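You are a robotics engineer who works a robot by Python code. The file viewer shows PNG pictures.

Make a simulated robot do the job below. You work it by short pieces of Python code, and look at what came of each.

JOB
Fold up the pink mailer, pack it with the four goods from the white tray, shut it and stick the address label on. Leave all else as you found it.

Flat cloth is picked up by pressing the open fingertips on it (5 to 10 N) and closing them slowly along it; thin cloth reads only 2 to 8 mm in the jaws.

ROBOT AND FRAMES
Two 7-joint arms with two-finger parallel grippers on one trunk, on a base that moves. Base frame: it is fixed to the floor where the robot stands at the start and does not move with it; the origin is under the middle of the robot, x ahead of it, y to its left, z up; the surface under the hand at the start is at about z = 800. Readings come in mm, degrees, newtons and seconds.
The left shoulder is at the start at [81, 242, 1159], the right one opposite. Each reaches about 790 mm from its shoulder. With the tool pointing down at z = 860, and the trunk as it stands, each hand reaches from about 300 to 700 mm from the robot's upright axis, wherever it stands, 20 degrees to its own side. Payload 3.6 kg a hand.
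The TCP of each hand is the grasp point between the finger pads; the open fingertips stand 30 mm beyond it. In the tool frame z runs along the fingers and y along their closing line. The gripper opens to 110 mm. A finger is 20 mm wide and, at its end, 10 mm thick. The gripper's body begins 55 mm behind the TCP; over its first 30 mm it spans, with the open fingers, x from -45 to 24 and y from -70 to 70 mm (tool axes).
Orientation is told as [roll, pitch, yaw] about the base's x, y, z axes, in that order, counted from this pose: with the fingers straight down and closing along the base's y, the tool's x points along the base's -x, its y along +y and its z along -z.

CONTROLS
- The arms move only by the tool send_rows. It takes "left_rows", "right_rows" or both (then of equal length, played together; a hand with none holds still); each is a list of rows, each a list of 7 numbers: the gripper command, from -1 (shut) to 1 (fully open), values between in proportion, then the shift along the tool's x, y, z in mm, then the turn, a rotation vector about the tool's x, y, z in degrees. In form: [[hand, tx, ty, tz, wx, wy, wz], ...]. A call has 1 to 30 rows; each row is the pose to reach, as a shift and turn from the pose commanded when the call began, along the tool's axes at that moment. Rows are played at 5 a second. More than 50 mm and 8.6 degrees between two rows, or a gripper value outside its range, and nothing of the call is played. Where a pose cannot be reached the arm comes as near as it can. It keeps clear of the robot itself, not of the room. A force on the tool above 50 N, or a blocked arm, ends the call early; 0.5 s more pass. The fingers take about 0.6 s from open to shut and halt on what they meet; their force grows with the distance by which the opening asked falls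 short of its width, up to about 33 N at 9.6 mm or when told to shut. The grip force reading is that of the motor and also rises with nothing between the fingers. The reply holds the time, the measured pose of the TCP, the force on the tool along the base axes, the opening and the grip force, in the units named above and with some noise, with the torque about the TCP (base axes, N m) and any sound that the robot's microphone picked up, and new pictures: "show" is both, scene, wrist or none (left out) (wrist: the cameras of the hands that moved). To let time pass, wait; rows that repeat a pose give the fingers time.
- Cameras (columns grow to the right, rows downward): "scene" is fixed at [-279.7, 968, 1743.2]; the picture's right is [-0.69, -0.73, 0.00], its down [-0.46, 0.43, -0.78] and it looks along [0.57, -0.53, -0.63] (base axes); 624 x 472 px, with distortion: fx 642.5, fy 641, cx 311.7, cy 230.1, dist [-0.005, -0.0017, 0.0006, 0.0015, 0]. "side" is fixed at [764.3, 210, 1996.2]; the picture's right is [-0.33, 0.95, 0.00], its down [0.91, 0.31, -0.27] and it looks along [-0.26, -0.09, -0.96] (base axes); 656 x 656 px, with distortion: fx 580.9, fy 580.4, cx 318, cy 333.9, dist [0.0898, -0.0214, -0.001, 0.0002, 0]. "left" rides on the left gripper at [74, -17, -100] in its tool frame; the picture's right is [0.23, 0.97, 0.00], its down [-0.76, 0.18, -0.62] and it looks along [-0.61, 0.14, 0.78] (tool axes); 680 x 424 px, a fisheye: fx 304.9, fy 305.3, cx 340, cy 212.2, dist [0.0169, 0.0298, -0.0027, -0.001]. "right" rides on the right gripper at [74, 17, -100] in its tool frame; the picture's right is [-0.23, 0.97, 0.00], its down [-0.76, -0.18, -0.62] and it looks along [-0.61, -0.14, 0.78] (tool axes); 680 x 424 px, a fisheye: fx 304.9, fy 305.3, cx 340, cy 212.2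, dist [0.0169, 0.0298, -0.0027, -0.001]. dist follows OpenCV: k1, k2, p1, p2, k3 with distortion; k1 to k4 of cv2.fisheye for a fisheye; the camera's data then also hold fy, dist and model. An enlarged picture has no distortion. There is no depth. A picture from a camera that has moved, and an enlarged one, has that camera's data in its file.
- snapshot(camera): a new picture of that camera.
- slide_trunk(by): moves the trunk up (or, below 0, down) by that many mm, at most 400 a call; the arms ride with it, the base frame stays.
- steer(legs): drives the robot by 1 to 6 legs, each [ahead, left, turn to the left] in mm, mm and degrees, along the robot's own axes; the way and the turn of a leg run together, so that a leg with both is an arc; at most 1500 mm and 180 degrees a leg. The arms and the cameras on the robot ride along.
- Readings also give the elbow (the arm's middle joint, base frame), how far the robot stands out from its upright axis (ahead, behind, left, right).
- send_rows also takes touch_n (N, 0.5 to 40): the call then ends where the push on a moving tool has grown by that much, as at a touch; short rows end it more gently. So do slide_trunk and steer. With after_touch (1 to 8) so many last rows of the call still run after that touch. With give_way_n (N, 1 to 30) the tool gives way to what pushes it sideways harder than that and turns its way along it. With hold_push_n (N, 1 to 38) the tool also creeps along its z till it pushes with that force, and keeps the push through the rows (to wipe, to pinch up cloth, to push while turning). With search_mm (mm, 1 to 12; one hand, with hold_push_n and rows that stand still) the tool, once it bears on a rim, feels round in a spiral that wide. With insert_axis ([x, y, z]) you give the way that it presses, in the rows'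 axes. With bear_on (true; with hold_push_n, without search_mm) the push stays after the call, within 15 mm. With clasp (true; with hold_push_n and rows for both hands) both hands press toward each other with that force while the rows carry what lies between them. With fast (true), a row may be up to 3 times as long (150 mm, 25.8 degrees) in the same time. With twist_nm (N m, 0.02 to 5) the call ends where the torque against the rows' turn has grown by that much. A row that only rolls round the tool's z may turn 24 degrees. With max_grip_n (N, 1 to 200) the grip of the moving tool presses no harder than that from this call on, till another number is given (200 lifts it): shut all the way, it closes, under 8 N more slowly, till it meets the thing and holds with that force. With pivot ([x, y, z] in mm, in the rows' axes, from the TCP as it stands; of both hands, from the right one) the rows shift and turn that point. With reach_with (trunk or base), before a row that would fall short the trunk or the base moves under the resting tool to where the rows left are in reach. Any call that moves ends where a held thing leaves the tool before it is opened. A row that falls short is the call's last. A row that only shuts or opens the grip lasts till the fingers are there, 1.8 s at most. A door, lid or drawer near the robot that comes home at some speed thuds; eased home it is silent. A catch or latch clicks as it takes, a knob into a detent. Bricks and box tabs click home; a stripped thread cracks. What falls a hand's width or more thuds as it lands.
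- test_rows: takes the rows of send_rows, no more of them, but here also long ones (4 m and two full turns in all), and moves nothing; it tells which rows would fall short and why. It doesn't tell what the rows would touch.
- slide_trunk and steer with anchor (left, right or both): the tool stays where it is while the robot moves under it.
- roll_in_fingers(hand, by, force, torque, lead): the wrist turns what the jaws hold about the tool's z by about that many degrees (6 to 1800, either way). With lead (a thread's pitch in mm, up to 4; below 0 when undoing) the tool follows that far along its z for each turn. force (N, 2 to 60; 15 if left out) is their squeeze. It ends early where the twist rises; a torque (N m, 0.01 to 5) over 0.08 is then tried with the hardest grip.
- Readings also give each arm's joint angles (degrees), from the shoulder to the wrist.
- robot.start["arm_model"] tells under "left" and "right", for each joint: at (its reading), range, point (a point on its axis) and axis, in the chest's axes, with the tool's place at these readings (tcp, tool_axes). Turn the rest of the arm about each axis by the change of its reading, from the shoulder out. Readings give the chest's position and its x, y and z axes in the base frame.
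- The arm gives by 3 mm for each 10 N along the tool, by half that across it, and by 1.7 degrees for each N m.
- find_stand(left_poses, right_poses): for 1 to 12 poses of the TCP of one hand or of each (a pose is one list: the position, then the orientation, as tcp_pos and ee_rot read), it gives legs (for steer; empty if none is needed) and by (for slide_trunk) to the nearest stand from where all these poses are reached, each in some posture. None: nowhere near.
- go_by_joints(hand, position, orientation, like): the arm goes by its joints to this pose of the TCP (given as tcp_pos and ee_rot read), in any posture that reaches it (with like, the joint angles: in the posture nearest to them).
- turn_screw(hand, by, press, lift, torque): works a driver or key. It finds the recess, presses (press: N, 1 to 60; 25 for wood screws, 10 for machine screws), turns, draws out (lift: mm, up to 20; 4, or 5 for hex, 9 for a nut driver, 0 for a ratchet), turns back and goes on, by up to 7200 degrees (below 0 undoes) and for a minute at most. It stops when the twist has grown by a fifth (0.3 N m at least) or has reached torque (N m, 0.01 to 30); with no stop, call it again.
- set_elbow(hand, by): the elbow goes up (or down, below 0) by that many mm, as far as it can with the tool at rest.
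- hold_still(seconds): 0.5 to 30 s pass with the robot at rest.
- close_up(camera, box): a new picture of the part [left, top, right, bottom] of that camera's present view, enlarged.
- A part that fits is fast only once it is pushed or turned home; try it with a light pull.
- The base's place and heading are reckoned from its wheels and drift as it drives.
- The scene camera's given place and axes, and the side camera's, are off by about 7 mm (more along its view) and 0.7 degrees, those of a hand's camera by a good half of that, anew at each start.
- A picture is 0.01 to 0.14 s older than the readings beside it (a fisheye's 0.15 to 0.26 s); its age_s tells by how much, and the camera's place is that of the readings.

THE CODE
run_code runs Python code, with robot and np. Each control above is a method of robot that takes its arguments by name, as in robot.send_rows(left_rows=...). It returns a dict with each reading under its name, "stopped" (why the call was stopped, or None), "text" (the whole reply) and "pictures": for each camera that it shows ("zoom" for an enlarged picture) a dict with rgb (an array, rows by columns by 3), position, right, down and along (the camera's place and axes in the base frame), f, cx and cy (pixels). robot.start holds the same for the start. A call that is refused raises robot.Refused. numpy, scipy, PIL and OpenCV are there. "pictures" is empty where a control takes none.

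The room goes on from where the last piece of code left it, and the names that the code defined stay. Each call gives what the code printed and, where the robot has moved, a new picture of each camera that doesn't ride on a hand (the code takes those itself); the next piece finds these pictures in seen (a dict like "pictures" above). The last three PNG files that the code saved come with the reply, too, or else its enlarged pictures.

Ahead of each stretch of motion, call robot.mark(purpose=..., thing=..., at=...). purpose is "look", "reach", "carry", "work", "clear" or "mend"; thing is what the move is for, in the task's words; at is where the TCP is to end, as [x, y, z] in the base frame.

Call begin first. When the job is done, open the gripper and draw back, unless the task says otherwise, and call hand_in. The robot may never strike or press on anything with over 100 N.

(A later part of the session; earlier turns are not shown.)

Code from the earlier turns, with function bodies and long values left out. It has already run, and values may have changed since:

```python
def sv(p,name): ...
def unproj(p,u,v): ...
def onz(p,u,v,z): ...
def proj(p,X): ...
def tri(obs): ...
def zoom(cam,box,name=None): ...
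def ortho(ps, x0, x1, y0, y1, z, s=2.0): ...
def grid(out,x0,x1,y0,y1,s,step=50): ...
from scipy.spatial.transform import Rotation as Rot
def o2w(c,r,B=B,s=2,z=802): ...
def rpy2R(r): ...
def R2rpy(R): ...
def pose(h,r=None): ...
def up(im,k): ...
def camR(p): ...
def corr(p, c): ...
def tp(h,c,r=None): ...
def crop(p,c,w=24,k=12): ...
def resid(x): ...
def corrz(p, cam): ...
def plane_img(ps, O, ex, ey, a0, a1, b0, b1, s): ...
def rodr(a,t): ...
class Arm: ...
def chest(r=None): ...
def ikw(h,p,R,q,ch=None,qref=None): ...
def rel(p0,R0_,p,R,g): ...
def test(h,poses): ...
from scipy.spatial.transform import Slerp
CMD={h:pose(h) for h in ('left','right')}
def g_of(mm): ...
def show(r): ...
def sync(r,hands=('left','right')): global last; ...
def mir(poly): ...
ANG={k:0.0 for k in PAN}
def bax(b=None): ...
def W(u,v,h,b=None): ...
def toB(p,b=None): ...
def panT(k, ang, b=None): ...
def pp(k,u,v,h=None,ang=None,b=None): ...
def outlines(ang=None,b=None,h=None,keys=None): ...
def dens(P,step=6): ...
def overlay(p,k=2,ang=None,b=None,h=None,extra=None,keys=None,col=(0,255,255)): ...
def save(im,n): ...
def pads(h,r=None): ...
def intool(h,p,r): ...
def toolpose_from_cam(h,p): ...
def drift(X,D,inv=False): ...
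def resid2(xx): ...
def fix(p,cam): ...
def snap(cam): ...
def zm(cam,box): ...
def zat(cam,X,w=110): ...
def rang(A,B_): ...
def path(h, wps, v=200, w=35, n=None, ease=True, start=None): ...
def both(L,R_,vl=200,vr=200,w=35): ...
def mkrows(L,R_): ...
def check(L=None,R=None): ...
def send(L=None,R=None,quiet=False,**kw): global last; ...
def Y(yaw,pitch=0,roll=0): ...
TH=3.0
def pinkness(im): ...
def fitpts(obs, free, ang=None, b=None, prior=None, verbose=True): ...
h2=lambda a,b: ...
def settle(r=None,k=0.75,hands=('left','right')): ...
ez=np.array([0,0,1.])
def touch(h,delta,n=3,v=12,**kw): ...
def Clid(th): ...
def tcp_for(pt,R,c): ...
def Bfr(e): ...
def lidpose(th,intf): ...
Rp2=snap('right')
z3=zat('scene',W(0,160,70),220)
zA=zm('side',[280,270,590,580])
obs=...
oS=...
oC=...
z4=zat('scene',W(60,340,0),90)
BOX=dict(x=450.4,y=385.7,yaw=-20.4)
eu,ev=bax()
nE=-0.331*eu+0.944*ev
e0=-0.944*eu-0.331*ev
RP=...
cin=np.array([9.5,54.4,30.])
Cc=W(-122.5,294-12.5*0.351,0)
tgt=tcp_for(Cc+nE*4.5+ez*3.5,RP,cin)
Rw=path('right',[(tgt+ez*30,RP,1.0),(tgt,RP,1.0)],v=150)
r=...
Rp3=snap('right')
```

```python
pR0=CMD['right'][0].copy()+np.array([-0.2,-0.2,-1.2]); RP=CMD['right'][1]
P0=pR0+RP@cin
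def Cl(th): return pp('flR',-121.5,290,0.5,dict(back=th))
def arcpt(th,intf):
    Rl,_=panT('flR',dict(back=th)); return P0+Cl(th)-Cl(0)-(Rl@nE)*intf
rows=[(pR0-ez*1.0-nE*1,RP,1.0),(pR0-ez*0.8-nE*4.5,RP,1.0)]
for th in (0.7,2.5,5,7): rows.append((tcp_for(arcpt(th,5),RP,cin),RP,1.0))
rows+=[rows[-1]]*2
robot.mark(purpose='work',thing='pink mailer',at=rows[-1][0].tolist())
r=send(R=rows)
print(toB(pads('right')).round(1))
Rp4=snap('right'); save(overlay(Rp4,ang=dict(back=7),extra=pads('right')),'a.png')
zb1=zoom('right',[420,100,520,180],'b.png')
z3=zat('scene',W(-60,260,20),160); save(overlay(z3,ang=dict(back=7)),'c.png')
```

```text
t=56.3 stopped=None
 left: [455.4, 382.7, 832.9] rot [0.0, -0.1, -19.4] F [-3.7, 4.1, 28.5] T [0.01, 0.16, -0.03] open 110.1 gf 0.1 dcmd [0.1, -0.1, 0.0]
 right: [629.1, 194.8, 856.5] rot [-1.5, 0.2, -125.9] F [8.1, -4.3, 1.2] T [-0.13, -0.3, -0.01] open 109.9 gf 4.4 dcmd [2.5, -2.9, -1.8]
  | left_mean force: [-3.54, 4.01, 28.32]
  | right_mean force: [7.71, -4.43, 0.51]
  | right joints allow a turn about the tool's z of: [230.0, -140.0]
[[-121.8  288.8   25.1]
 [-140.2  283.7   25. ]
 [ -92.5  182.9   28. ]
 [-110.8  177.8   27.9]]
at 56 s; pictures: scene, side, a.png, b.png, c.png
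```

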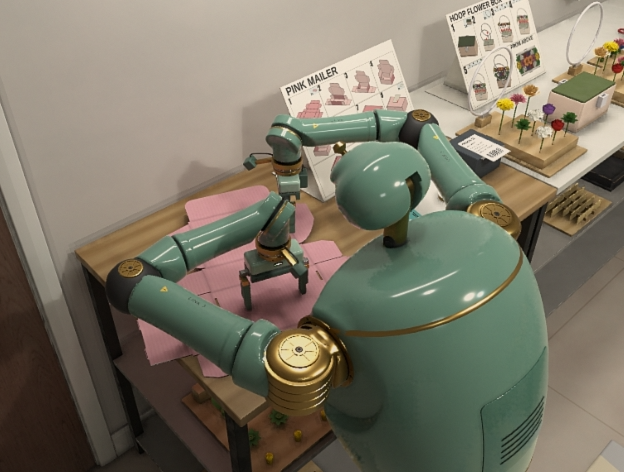

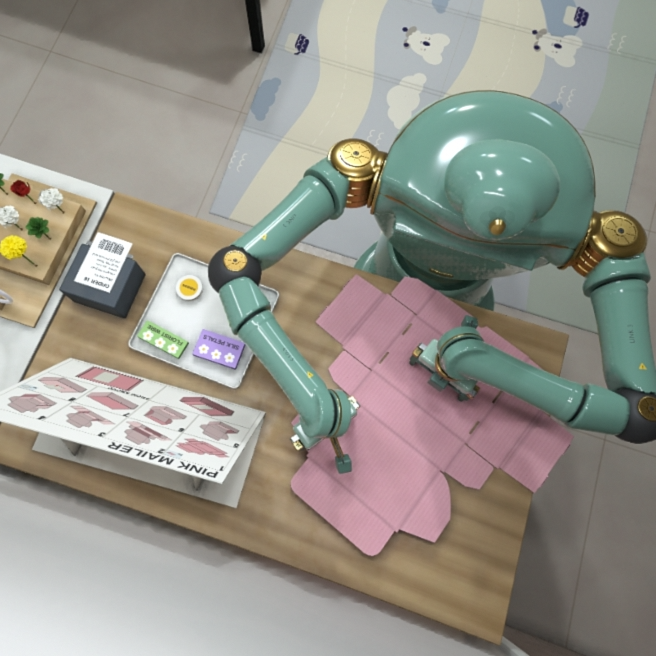

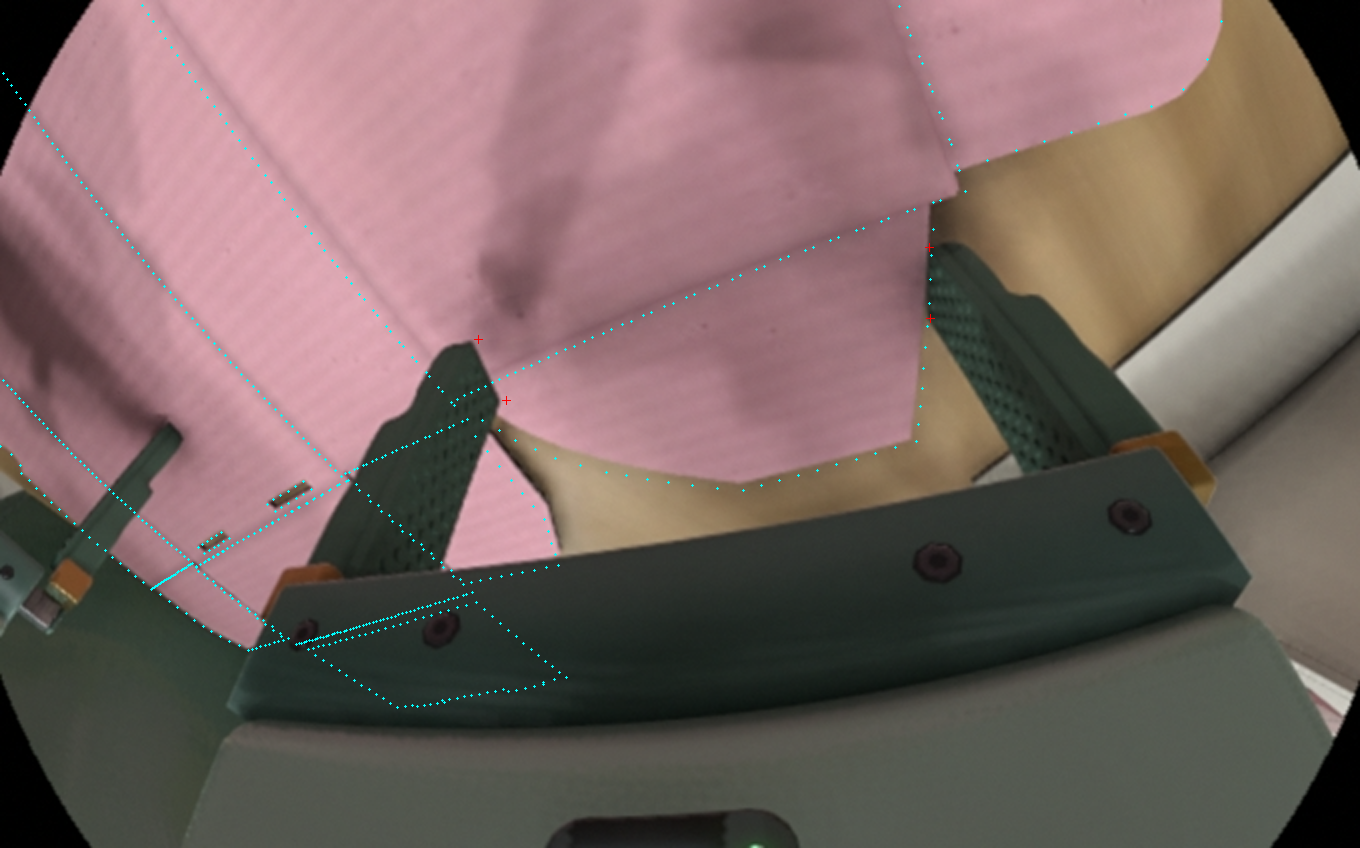

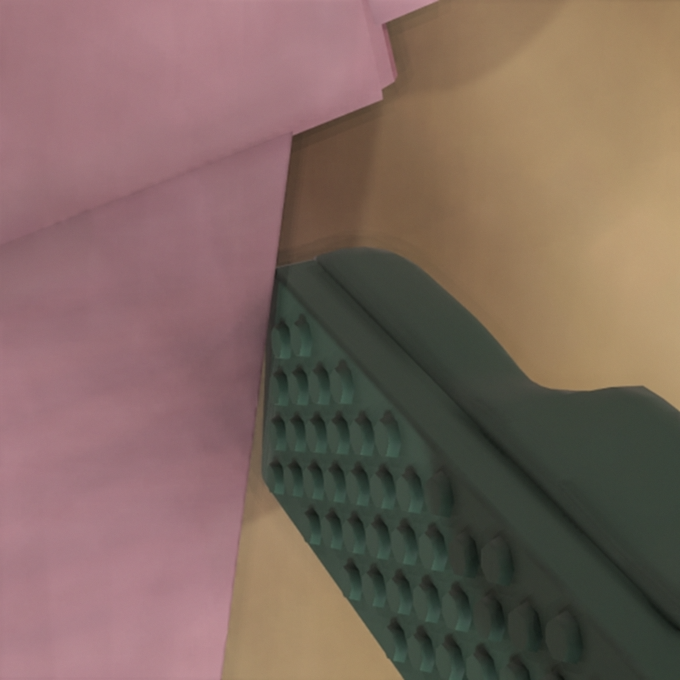

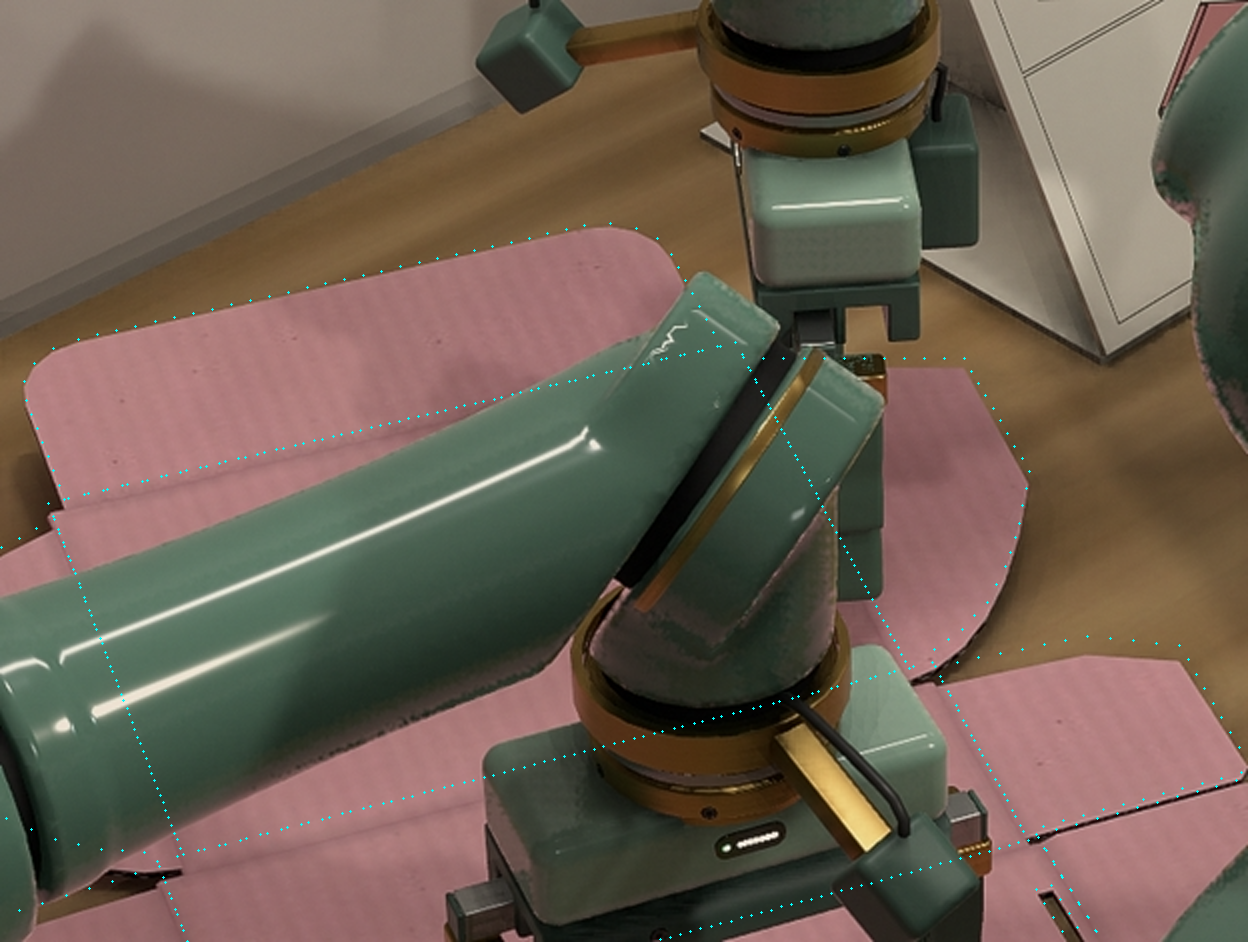

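```python
def RA(a,deg): a=np.array(a,float); return rodr(a/np.linalg.norm(a),np.radians(deg))
def twistR(pitch,ramp,yaw): return RA(ez,yaw)@RA(np.cross(ez,nE),ramp)@RA(np.cross(ez,e0),pitch)@RP
rows=[]
for th,pi_,ra,ya,intf in ((7.3,4,0,0,5),(7.7,11,1,0,5),(8.1,18,3,0,5),(8.5,25,6,-1,5),(8.8,30,10,-4,4.8),(9,31,12,-7,4)):
    R_=twistR(pi_,ra,ya); rows.append((tcp_for(arcpt(th,intf),R_,cin),R_,1.0))
rows+=[rows[-1]]*2
print(check(R=rows)); p_,R_,_=rows[-1]
print(toB(np.array([p_+R_@np.array(c) for c in ((9.5,54.4,30),(-9.5,54.4,30),(-9.5,-54.4,30),(0,0,-190))])).round(1), p_+R_@np.array([0,0,-190]))
robot.mark(purpose='work',thing='pink mailer',at=rows[-1][0].tolist())
r=send(R=rows)
print(toB(pads('right')).round(1))
Rp4=snap('right'); save(overlay(Rp4,ang=dict(back=9),extra=pads('right')),'a.png')
zb1=zoom('right',[420,100,520,180],'b.png')
```

```text
every row is in reach
[[-119.9  284.3   33.4]
 [-134.2  276.5   23.6]
 [ -95.2  177.4   46. ]
 [-229.9  224.2  222.4]] [ 580.35433809   92.06726337 1022.41468255]
t=58.0 stopped=None
 left: [455.2, 382.8, 832.9] rot [0.0, 0.0, -19.4] F [-4.4, 5.1, 28.7] T [0.03, 0.18, -0.03] open 110.1 gf 0.0 dcmd [-0.1, 0.0, 0.0]
 right: [624.0, 186.3, 861.3] rot [-13.1, 31.3, -138.9] F [6.3, -4.4, -0.1] T [-0.24, -0.23, 0.07] open 109.8 gf 3.4 dcmd [1.4, -2.8, -3.3]
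  | left_mean force: [-3.84, 4.52, 28.0]
  | right_mean force: [6.78, -4.72, 0.73]
  | right joints allow a turn about the tool's z of: [220.0, -150.0]
[[-122.5  287.4   30.6]
 [-136.8  279.7   20.8]
 [ -82.8  187.3   51.9]
 [ -97.1  179.5   42. ]]
at 58 s; pictures: scene, side, a.png, b.png
```

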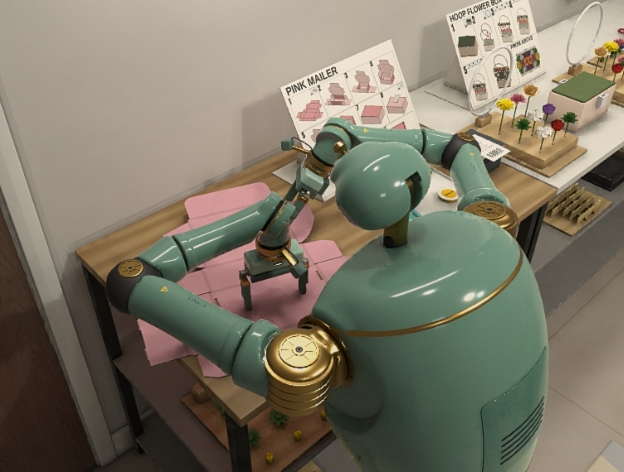

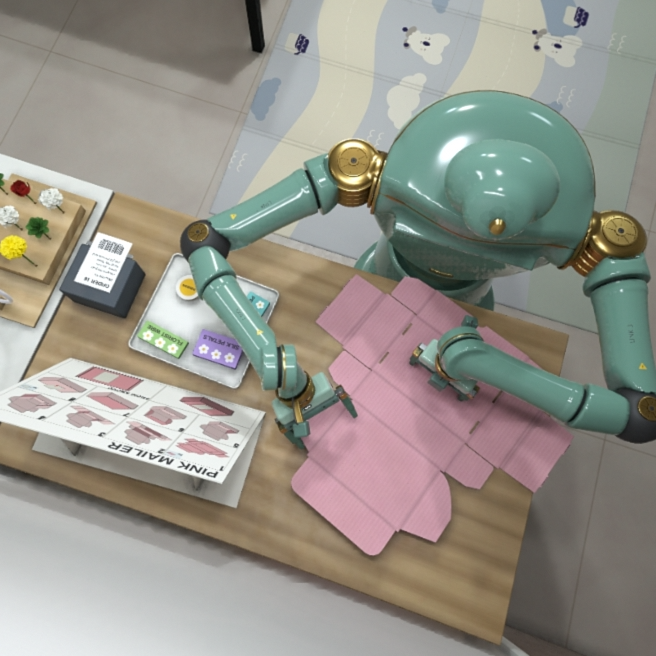

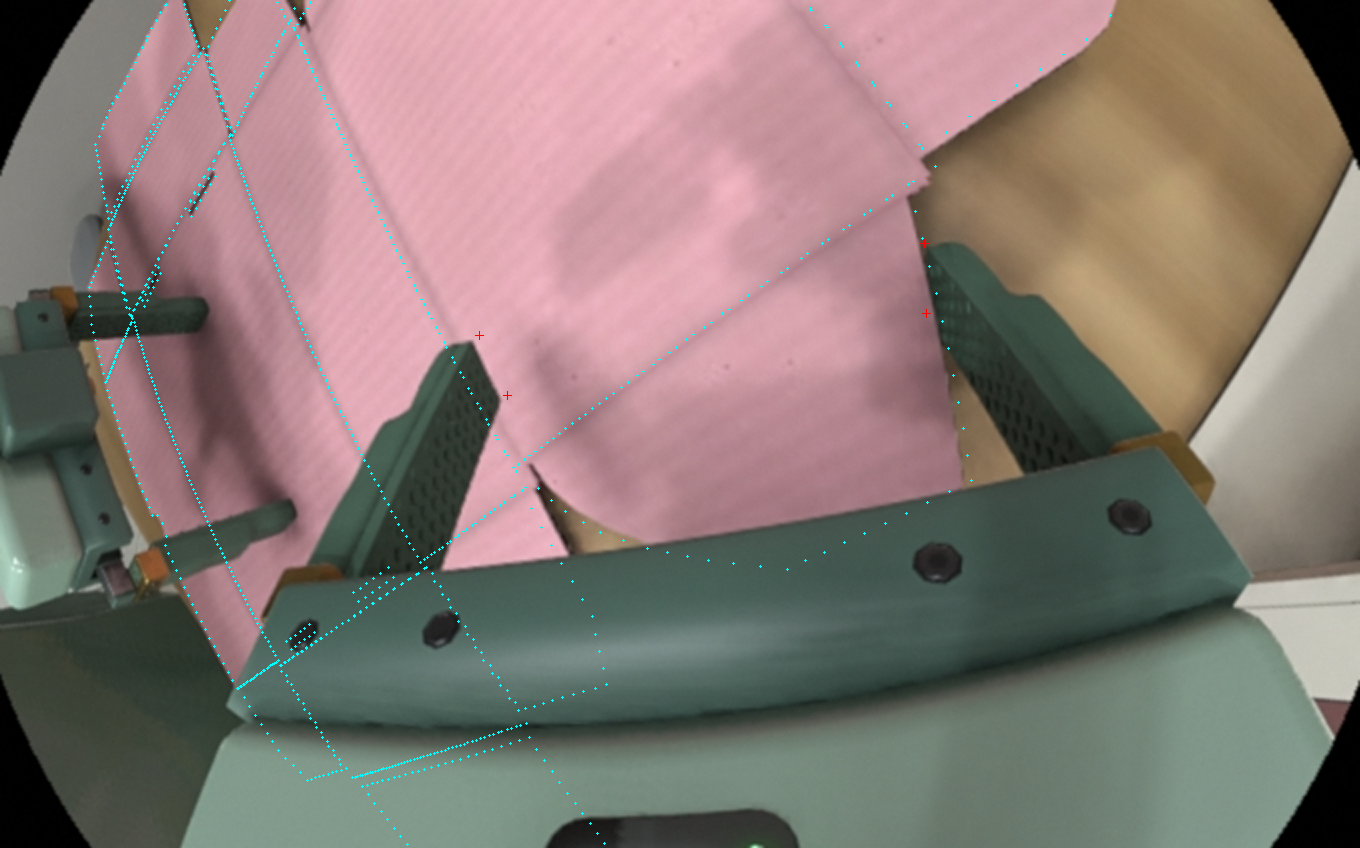

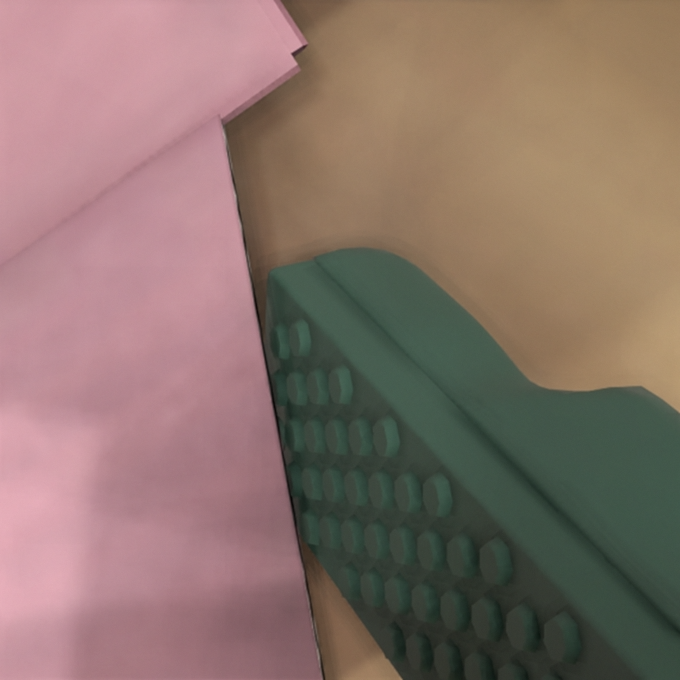

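```python
R1=CMD['right'][1]; p1=CMD['right'][0].copy()
cout=np.array([-9.5,54.5,19.]); Pm=tp('right',cout); print(toB(Pm), R1[:,1]@e0)
uE=toB(Pm)[0]; vE=294-(-uE-110)*0.351
def Cl2(th): return pp('flR',uE,vE,0,dict(back=th))
print(toB(Cl2(8.5)))
def lidR(th):
    # keep the pad's lean; turn it about the upright so that its outer side still leads by 3 degrees
    Rl,_=panT('flR',dict(back=th)); e=Rl@e0; best=None
    for ya in np.arange(-30,30,0.25):
        R_=RA(ez,ya)@R1; d=abs(R_[:,1]@e-R1[:,1]@e0)
        if best is None or d<best[0]: best=(d,R_,ya)
    return best[1]
P1=p1+R1@cout
def lidrow(th,dint=0,th0=8.5):
    R_=lidR(th); Rl,_=panT('flR',dict(back=th)); Rl0,_=panT('flR',dict(back=th0))
    c=Cl2(th)+(Rl@Rl0.T)@(P1-Cl2(th0))-(Rl@nE)*dint
    return (tcp_for(c,R_,cout),R_,1.0)
rows=[lidrow(th,-0.5*(th-8.5)/33) for th in (10,13,17,21.5,26,30.5,35,39,42)]; rows+=[rows[-1]]*3
print(check(R=rows),R2rpy(rows[-1][1]))
robot.mark(purpose='work',thing='pink mailer',at=rows[-1][0].tolist())
r=send(R=rows)
print(toB(pads('right')).round(1))
Rp4=snap('right'); save(overlay(Rp4,ang=dict(back=42),extra=pads('right')),'a.png')
z3=zat('scene',W(0,180,80),220); save(overlay(z3,ang=dict(back=42)),'c.png')
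```

```text
[-142.70054709  278.8582275    29.99764399] 0.03631943915727476
[-142.70054709  280.47865028   30.49804455]
every row is in reach [ -13.93775563   31.15968654 -131.66624555]
t=60.5 stopped=None
 left: [455.2, 382.8, 832.9] rot [0.0, -0.1, -19.4] F [-3.7, 4.3, 27.2] T [0.06, 0.18, -0.04] open 110.1 gf 0.1 dcmd [-0.1, 0.0, 0.0]
 right: [572.0, 198.8, 967.5] rot [-13.5, 31.1, -132.1] F [2.7, -4.0, -0.2] T [-0.13, -0.1, -0.15] open 109.3 gf 1.7 dcmd [0.1, -2.4, -2.6]
  | left_mean force: [-3.35, 4.74, 27.62]
  | right_mean force: [2.4, -3.8, 0.5]
  | right joints allow a turn about the tool's z of: [190.0, -150.0]
[[-122.2  233.   136.5]
 [-137.3  227.   126.7]
 [ -95.1  129.4  158.4]
 [-110.2  123.4  148.5]]
at 61 s; pictures: scene, side, a.png, c.png
```

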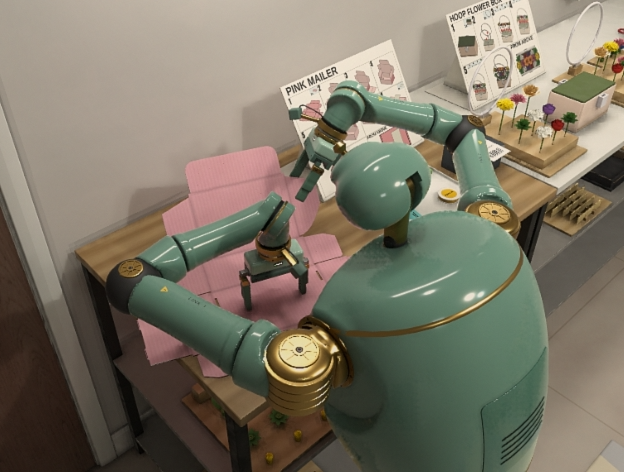

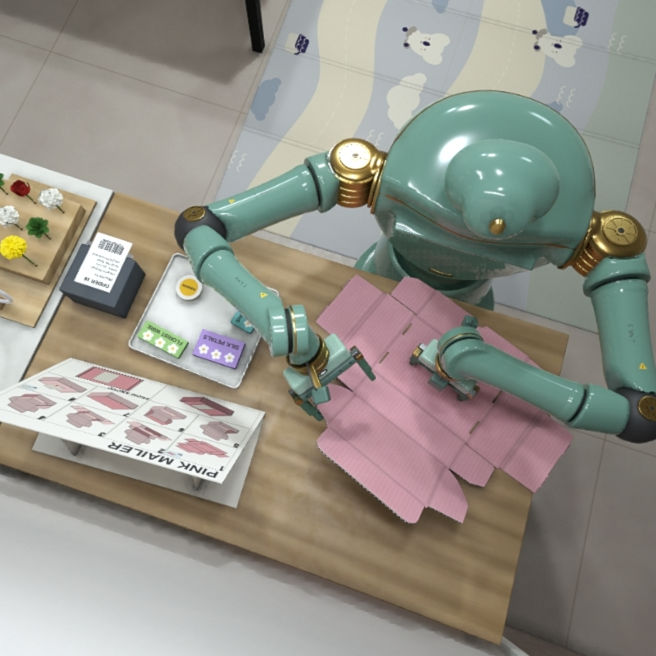

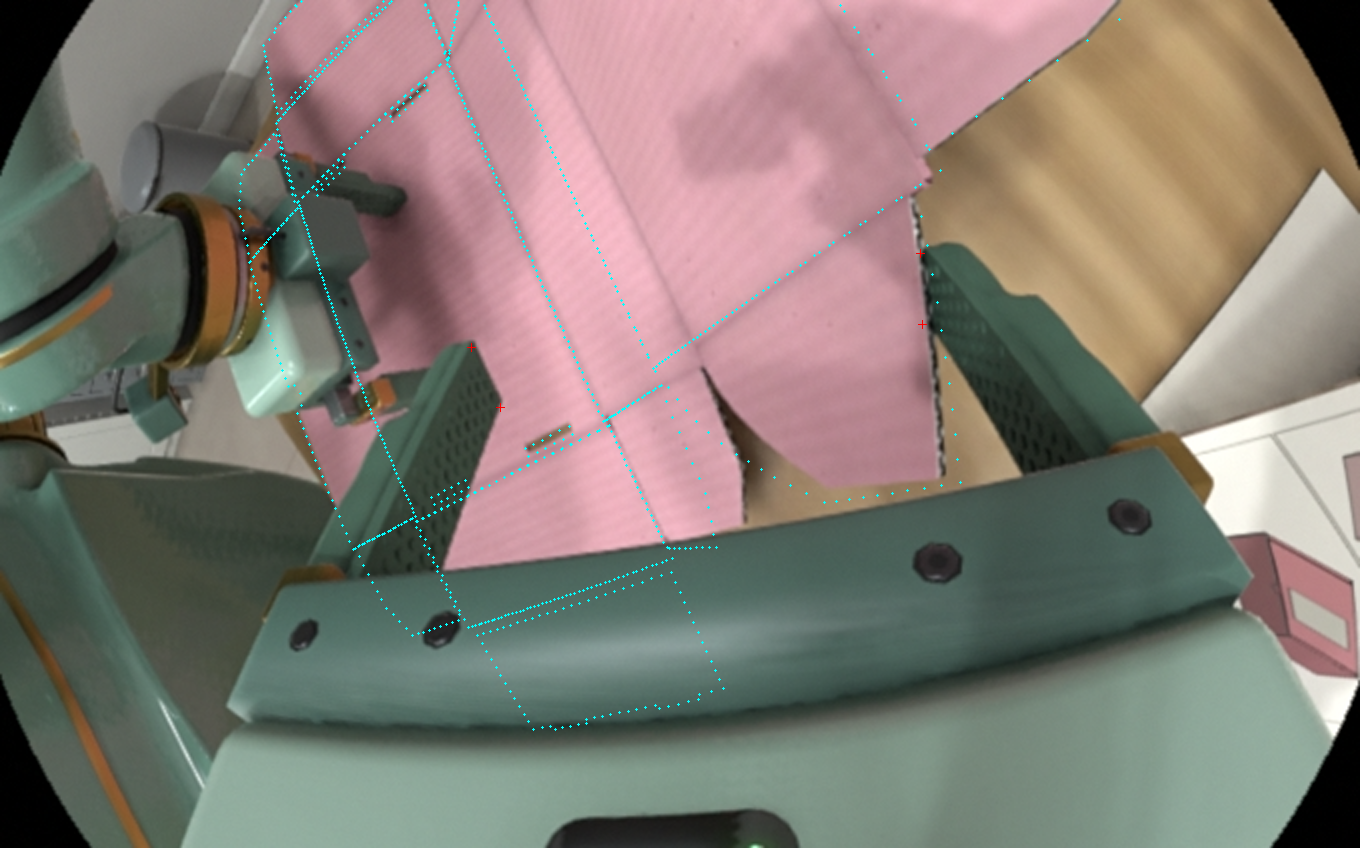

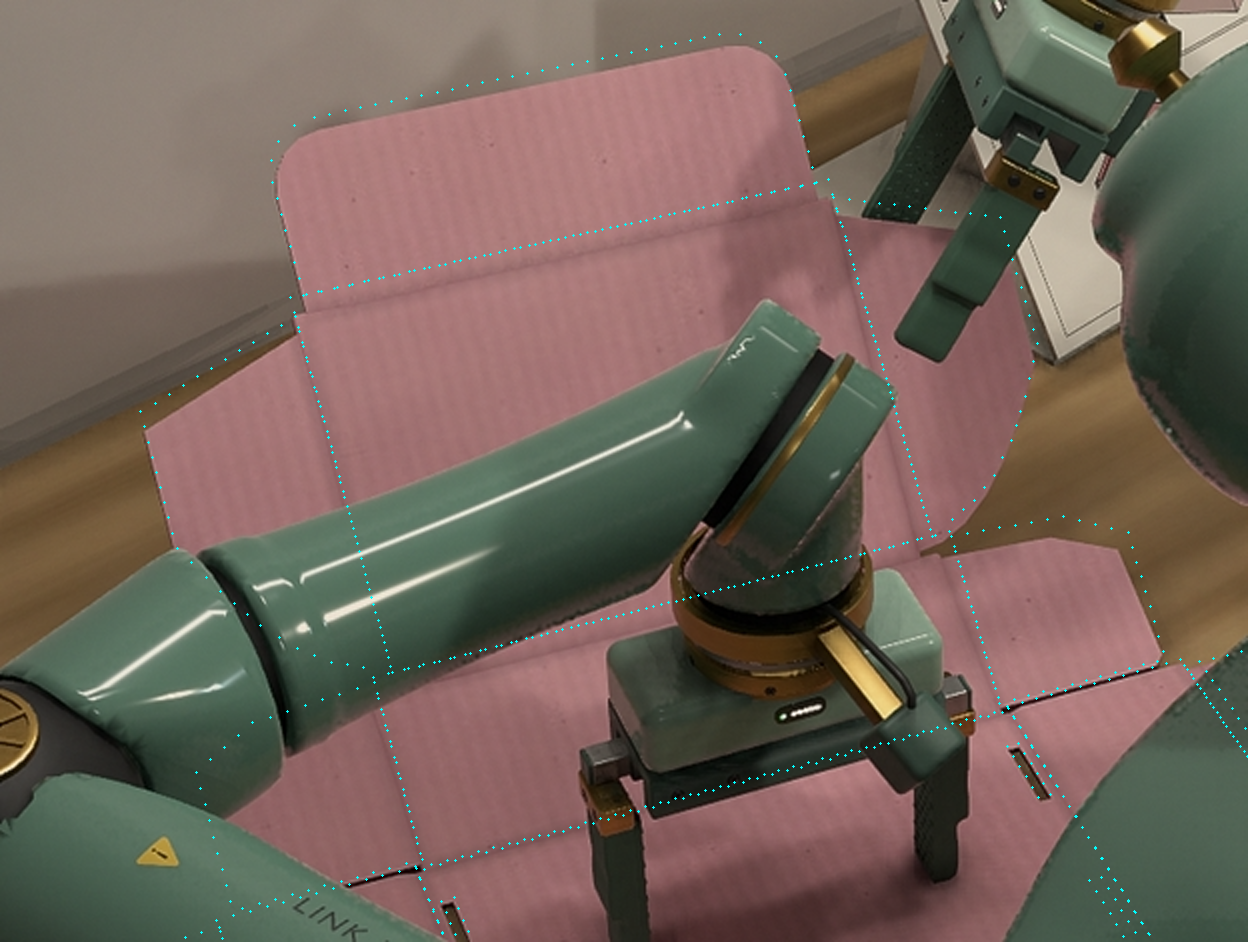

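```python
zA=zm('side',[280,300,530,550]); 
oC=[(z3,h2(146,431),'flL',(175.5,271,3)),(z3,h2(831,198),'lid',(-110,301.5,3)),(z3,h2(296,315),'lid',(110,301.5,3)),(z3,h2(1117,550),'ebR',(-189.5,133.2,3)),(z3,h2(1050,537),'ebR',(-165,146,3)),(z3,h2(1028,773),'base',(-113.9,40.3,3))]
oR=[(Rp4,h2(937,477),'flR',(-175.5,271,3)),(Rp4,h2(826,487),'flR',(-175.5,217,3)),(Rp4,h2(910,196),'flR',(-110,294,3)),(Rp4,h2(702,367),'flR',(-110,153,3)),(Rp4,h2(548,438),'base',(-113.9,40.3,3)),(Rp4,h2(408,101),'base',(113.9,40.3,3))]
ANG.update(back=28,lid=20)
a_,b_=fitpts(oC+oR,['x','y','back','lid','flR']); a2,b2=fitpts(oR,['x','y','back','lid','flR'])
save(overlay(zA,ang=a_,b=b_),'a.png'); zoom('right',[420,110,520,190],'b.png')
print(toB(pp('flR',-141,283.1,0,a2,b2)))
```

```text
{'x': 450.4, 'y': 385.6, 'back': 21.4, 'lid': 28.8, 'flR': 7.6} res mm [1.  0.3 1.  0.9 0.4 1.4 1.3 1.4 0.2 7.7 1.9 1.4]
{'x': 451.1, 'y': 386.2, 'back': 20.8, 'lid': 29.4, 'flR': 8.1} res mm [0.3 0.4 0.7 8.9 0.9 0.4]
[-140.15141904  228.82361722  131.42981106]
at 61 s; pictures: a.png, b.png
```

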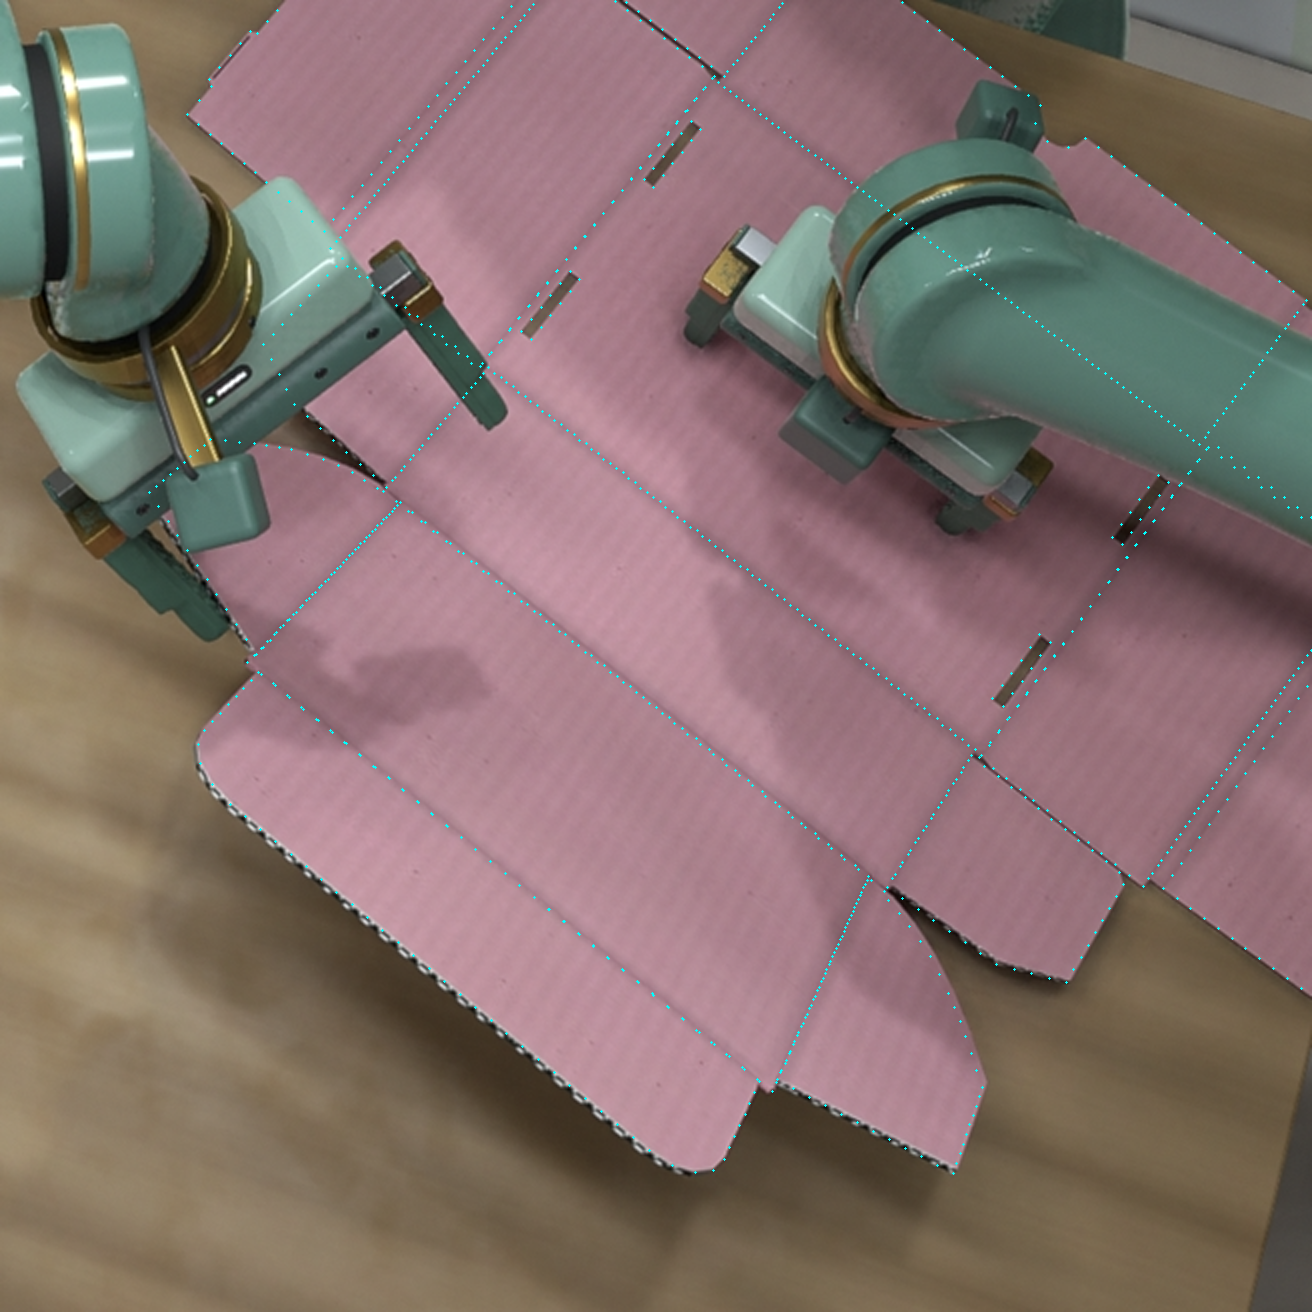

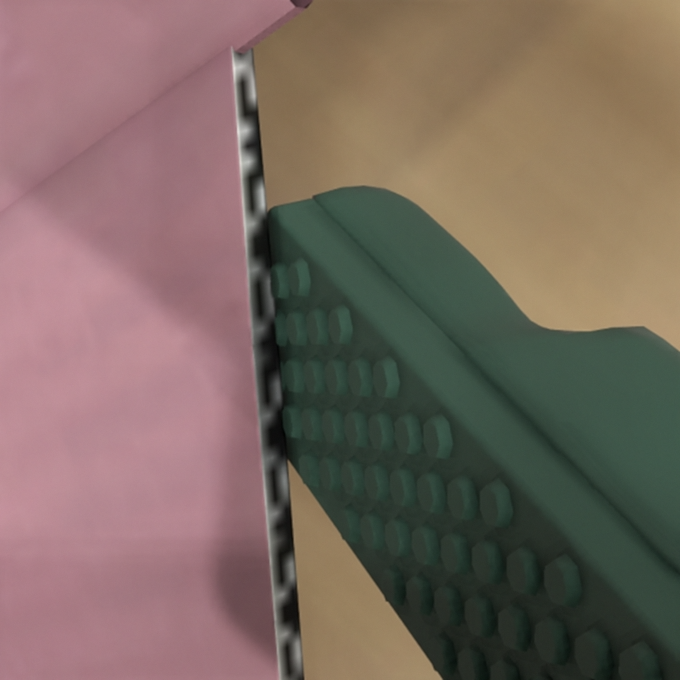

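```python
ANG.update(back=21,lid=29,flR=8)
R2=CMD['right'][1]; p2=CMD['right'][0].copy(); cout=np.array([-9.5,54.5,24.]); P2=p2+R2@cout
Hb=W(0,76.3,TH/2); aB=np.cross(ev,ez)
Rl,_=panT('flR',ANG); eC=Rl@e0; d0=R2[:,1]@eC; print(d0)
def row2(dth,ramp):
    Q=RA(aB,dth); best=None
    for ya in np.arange(-10,35,0.25):
        R_=RA(ez,ya)@RA(aB,ramp)@R2; d=abs(R_[:,1]@(Q@eC)-0.03)
        if best is None or d<best[0]: best=(d,R_)
    return (tcp_for(Hb+Q@(P2-Hb),best[1],cout),best[1],1.0)
rows=[row2(d,ra) for d,ra in ((2,0),(6,0),(11,0),(16,1),(21,3),(26,6),(31,10),(35,13),(38,15),(40,16))]; rows+=[rows[-1]]*3
print(check(R=rows),R2rpy(rows[-1][1]))
p_,R_,_=rows[-1]; print(toB(np.array([p_+R_@np.array(c) for c in ((9.5,54.4,30),(-9.5,54.4,30),(9.5,-65,30),(0,0,-190),(90,17,-100))])).round(1))
robot.mark(purpose='work',thing='pink mailer',at=rows[-1][0].tolist())
r=send(R=rows)
ANG.update(back=61,lid=29,flR=8)
Rp4=snap('right'); save(overlay(Rp4,extra=pads('right')),'a.png')
z3=zat('scene',W(0,100,150),220); save(overlay(z3),'c.png')
```

```text
-0.04227209392871434
every row is in reach [   4.49170069   35.65701061 -118.94980744]
[[-119.   108.9  205.4]
 [-134.3  106.7  194.4]
 [ -96.    -8.   197.9]
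 [-240.    18.5  374.7]
 [-120.3   60.8  355.3]]
t=63.2 stopped=None
 left: [455.2, 382.8, 832.9] rot [0.0, -0.1, -19.4] F [-3.1, 3.4, 28.5] T [-0.01, 0.14, -0.07] open 110.1 gf 0.0 dcmd [-0.1, 0.0, 0.0]
 right: [450.1, 243.6, 1017.1] rot [5.0, 35.8, -119.0] F [0.1, -1.5, 0.6] T [-0.02, -0.06, -0.05] open 108.7 gf 0.5 dcmd [-0.4, -0.1, -3.7]
  | left_mean force: [-2.84, 4.14, 27.64]
  | right_mean force: [0.77, -1.72, 0.48]
  | right joints allow a turn about the tool's z of: [200.0, -170.0]
at 63 s; pictures: scene, side, a.png, c.png
```

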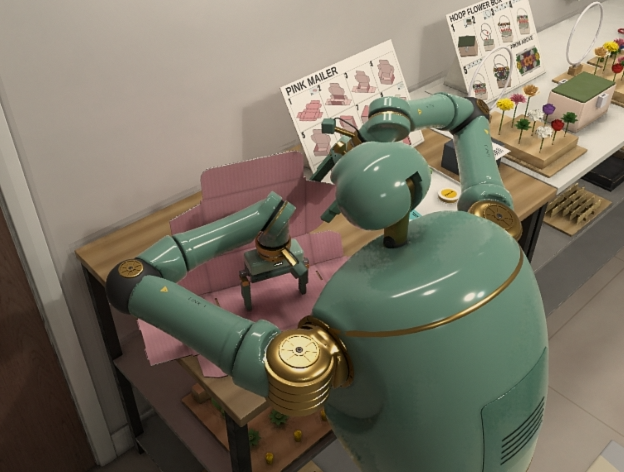

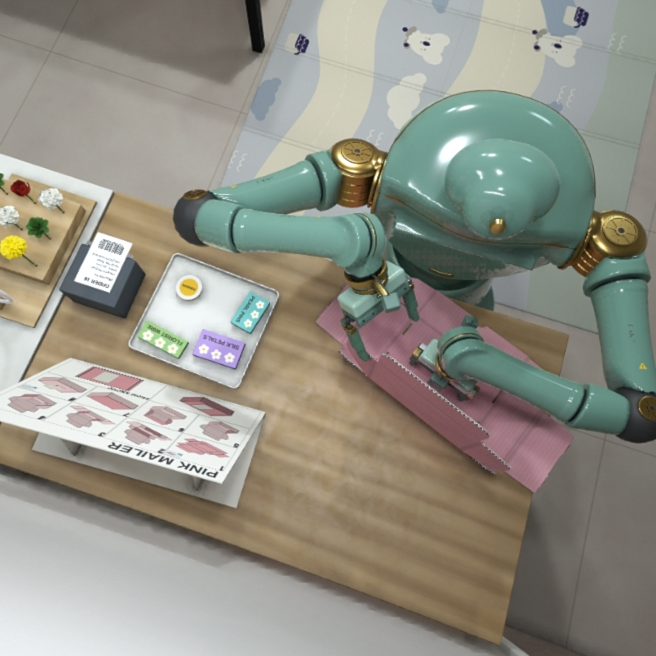

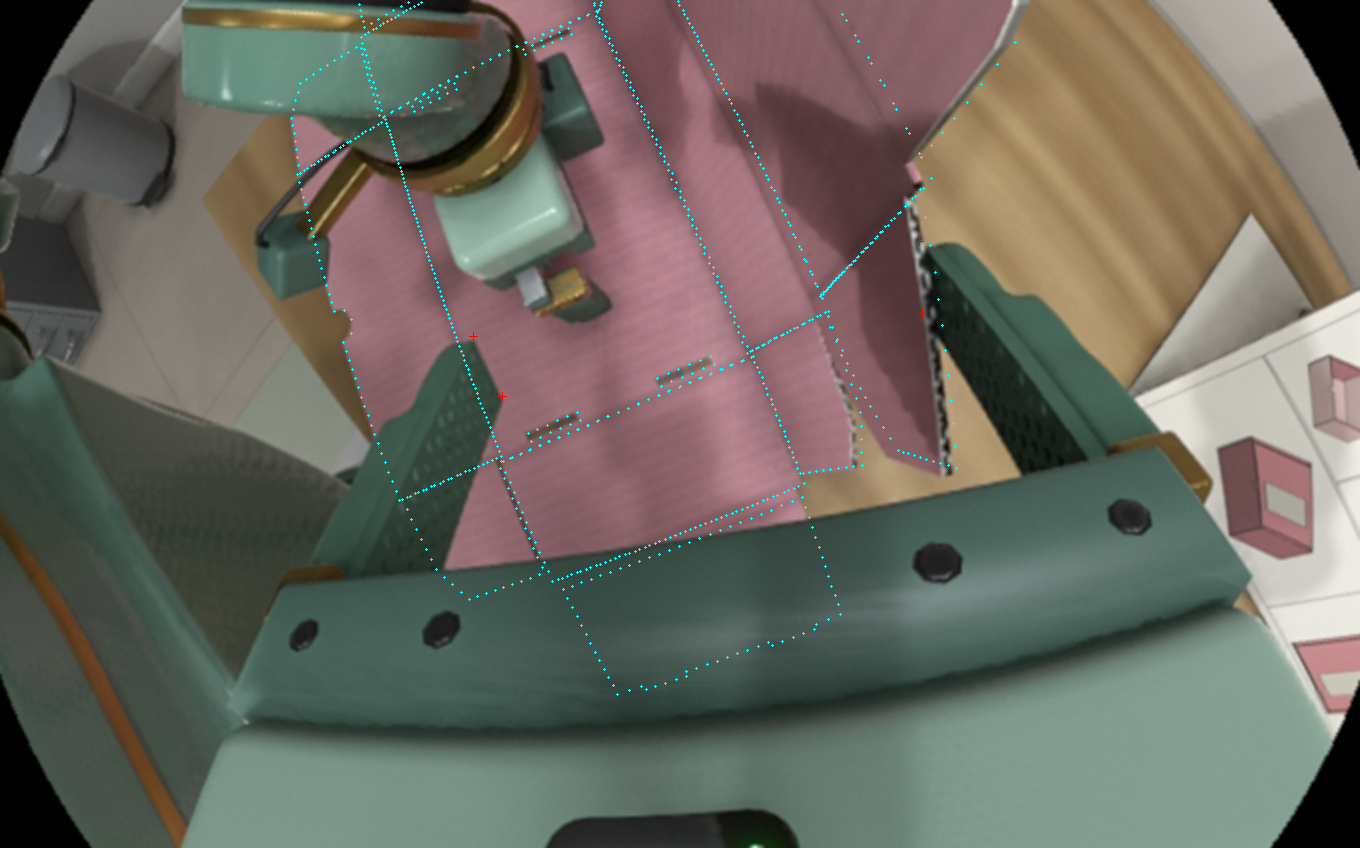

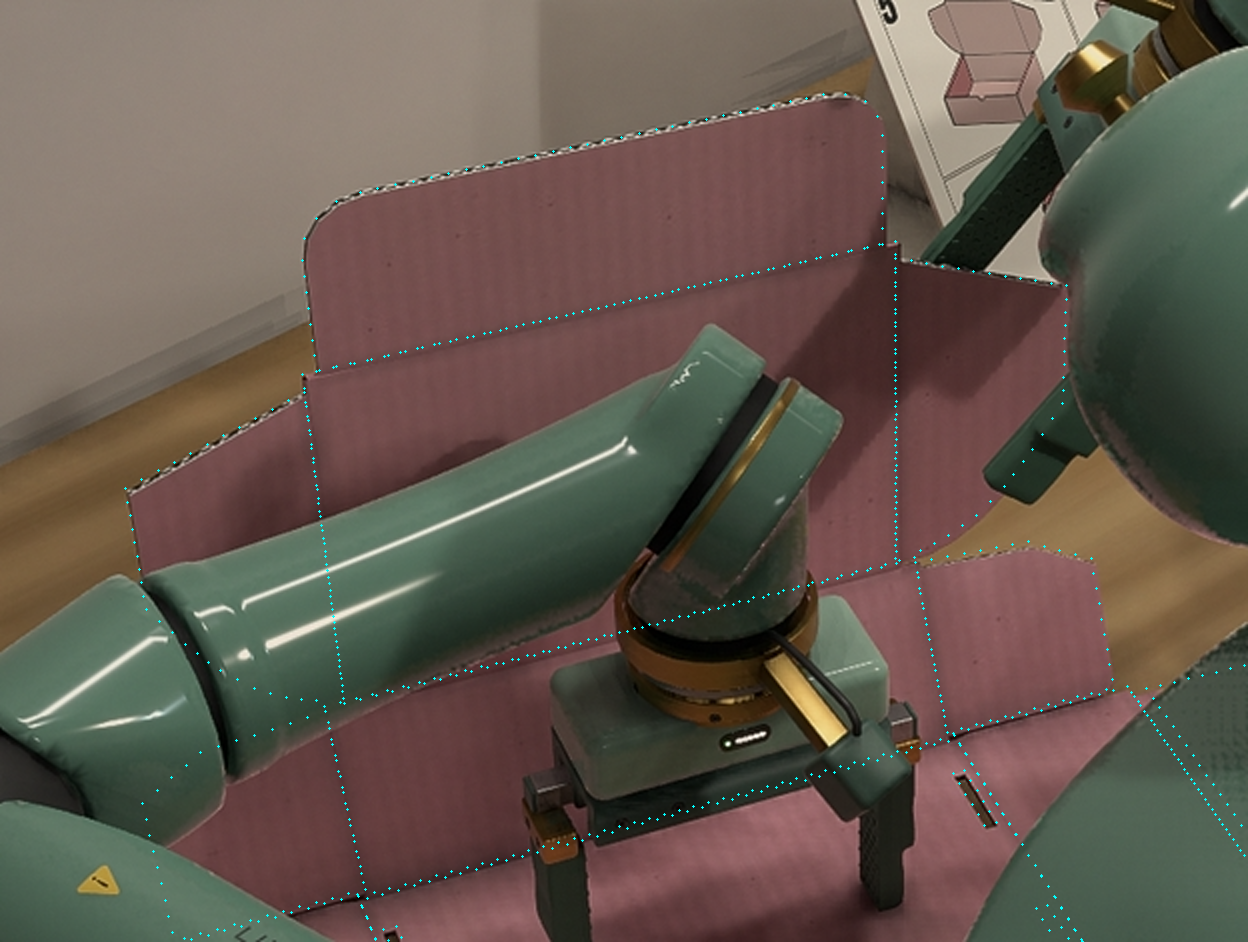

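```python
oC=[(z3,h2(129,494),'flL',(175.5,271,3)),(z3,h2(899,247),'lid',(-110,301.5,3)),(z3,h2(305,380),'lid',(110,301.5,3)),(z3,h2(1094,562),'ebR',(-189.5,133.2,3)),(z3,h2(1030,550),'ebR',(-165,146,3)),(z3,h2(975,801),'base',(-113.9,40.3,3))]
oR=[(Rp4,h2(938,475),'flR',(-175.5,271,3)),(Rp4,h2(887,456),'flR',(-175.5,217,3)),(Rp4,h2(905,201),'flR',(-110,294,3)),(Rp4,h2(684,371),'base',(-113.9,40.3,3)),(Rp4,h2(553,425),'base',(-113.9,-40.3,3)),(Rp4,h2(849,467),'ebR',(-189.5,133.2,3))]
ANG,b_=fitpts(oC+oR,['back','lid','flR'])
settle(k=0.8,hands=('right',))
def frame(xin,z):
    z=np.array(z,float); z/=np.linalg.norm(z); x_=np.array(xin,float)-z*(np.array(xin)@z); x_/=np.linalg.norm(x_); return np.stack([x_,np.cross(z,x_),z],1)
def D(u,v,h): return u*eu+v*ev+h*ez
# pad on the far side, hand pitched 36 deg outward and leaning 8 deg back
R3=RA(aB,-8)@frame(D(1,0,0),D(np.sin(np.radians(36)),0,-np.cos(np.radians(36))))
print(R2rpy(R3),R2rpy(CMD['right'][1]),R3[:,1]@ev)
ctip=np.array([0,54.3,30.])
a1=dict(ANG,flR=3)
tip0=tp('right',ctip); print(toB(tip0))
tip1=pp('flR',-124,240,0,a1); print(toB(tip1))
Rw=path('right',[(tcp_for((tip0+tip1)/2+ev*2,R3,ctip),Slerp([0,1],Rot.from_matrix([CMD['right'][1],R3]))(0.5).as_matrix()),(tcp_for(tip1+ev*3,R3,ctip),R3)],v=60,w=20)
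Rw=[]
p0_,R0_=CMD['right']; t0=p0_+R0_@ctip; sl=Slerp([0,1],Rot.from_matrix([R0_,R3]))
for s in (0.1,0.3,0.55,0.8,0.95,1):
    R_=sl(s).as_matrix(); Rw.append((tcp_for(t0+(tip1+ev*3-t0)*s,R_,ctip),R_,1.0))
print(check(R=Rw))
robot.mark(purpose='work',thing='pink mailer',at=Rw[-1][0].tolist())
r=send(R=Rw)
Rp4=snap('right'); save(overlay(Rp4,extra=pads('right')),'a.png')
```

```text
{'back': 64.3, 'lid': 26.6, 'flR': 8.1} res mm [0.6 1.2 0.4 1.  2.8 1.5 0.7 0.2 1.9 0.8 0.9 3.7]
[  -9.8549609    35.59591284 -116.17384842] [   4.74575557   35.72846012 -118.97508779] 0.9902680687415704
[-127.22402681  107.52154829  196.69908133]
[-124.05931742  108.25220681  157.77580147]
every row is in reach
t=65.0 stopped=None
 left: [455.2, 382.8, 832.9] rot [0.0, -0.1, -19.4] F [-3.0, 4.9, 28.4] T [-0.01, 0.16, -0.05] open 110.1 gf 0.2 dcmd [-0.1, 0.0, 0.0]
 right: [458.6, 231.9, 990.4] rot [-9.7, 35.6, -116.2] F [2.7, 0.6, 0.7] T [0.02, -0.1, 0.01] open 108.7 gf 0.7 dcmd [0.5, 0.2, 1.0]
  | right joints allow a turn about the tool's z of: [190.0, -150.0]
at 65 s; pictures: scene, side, a.png
```

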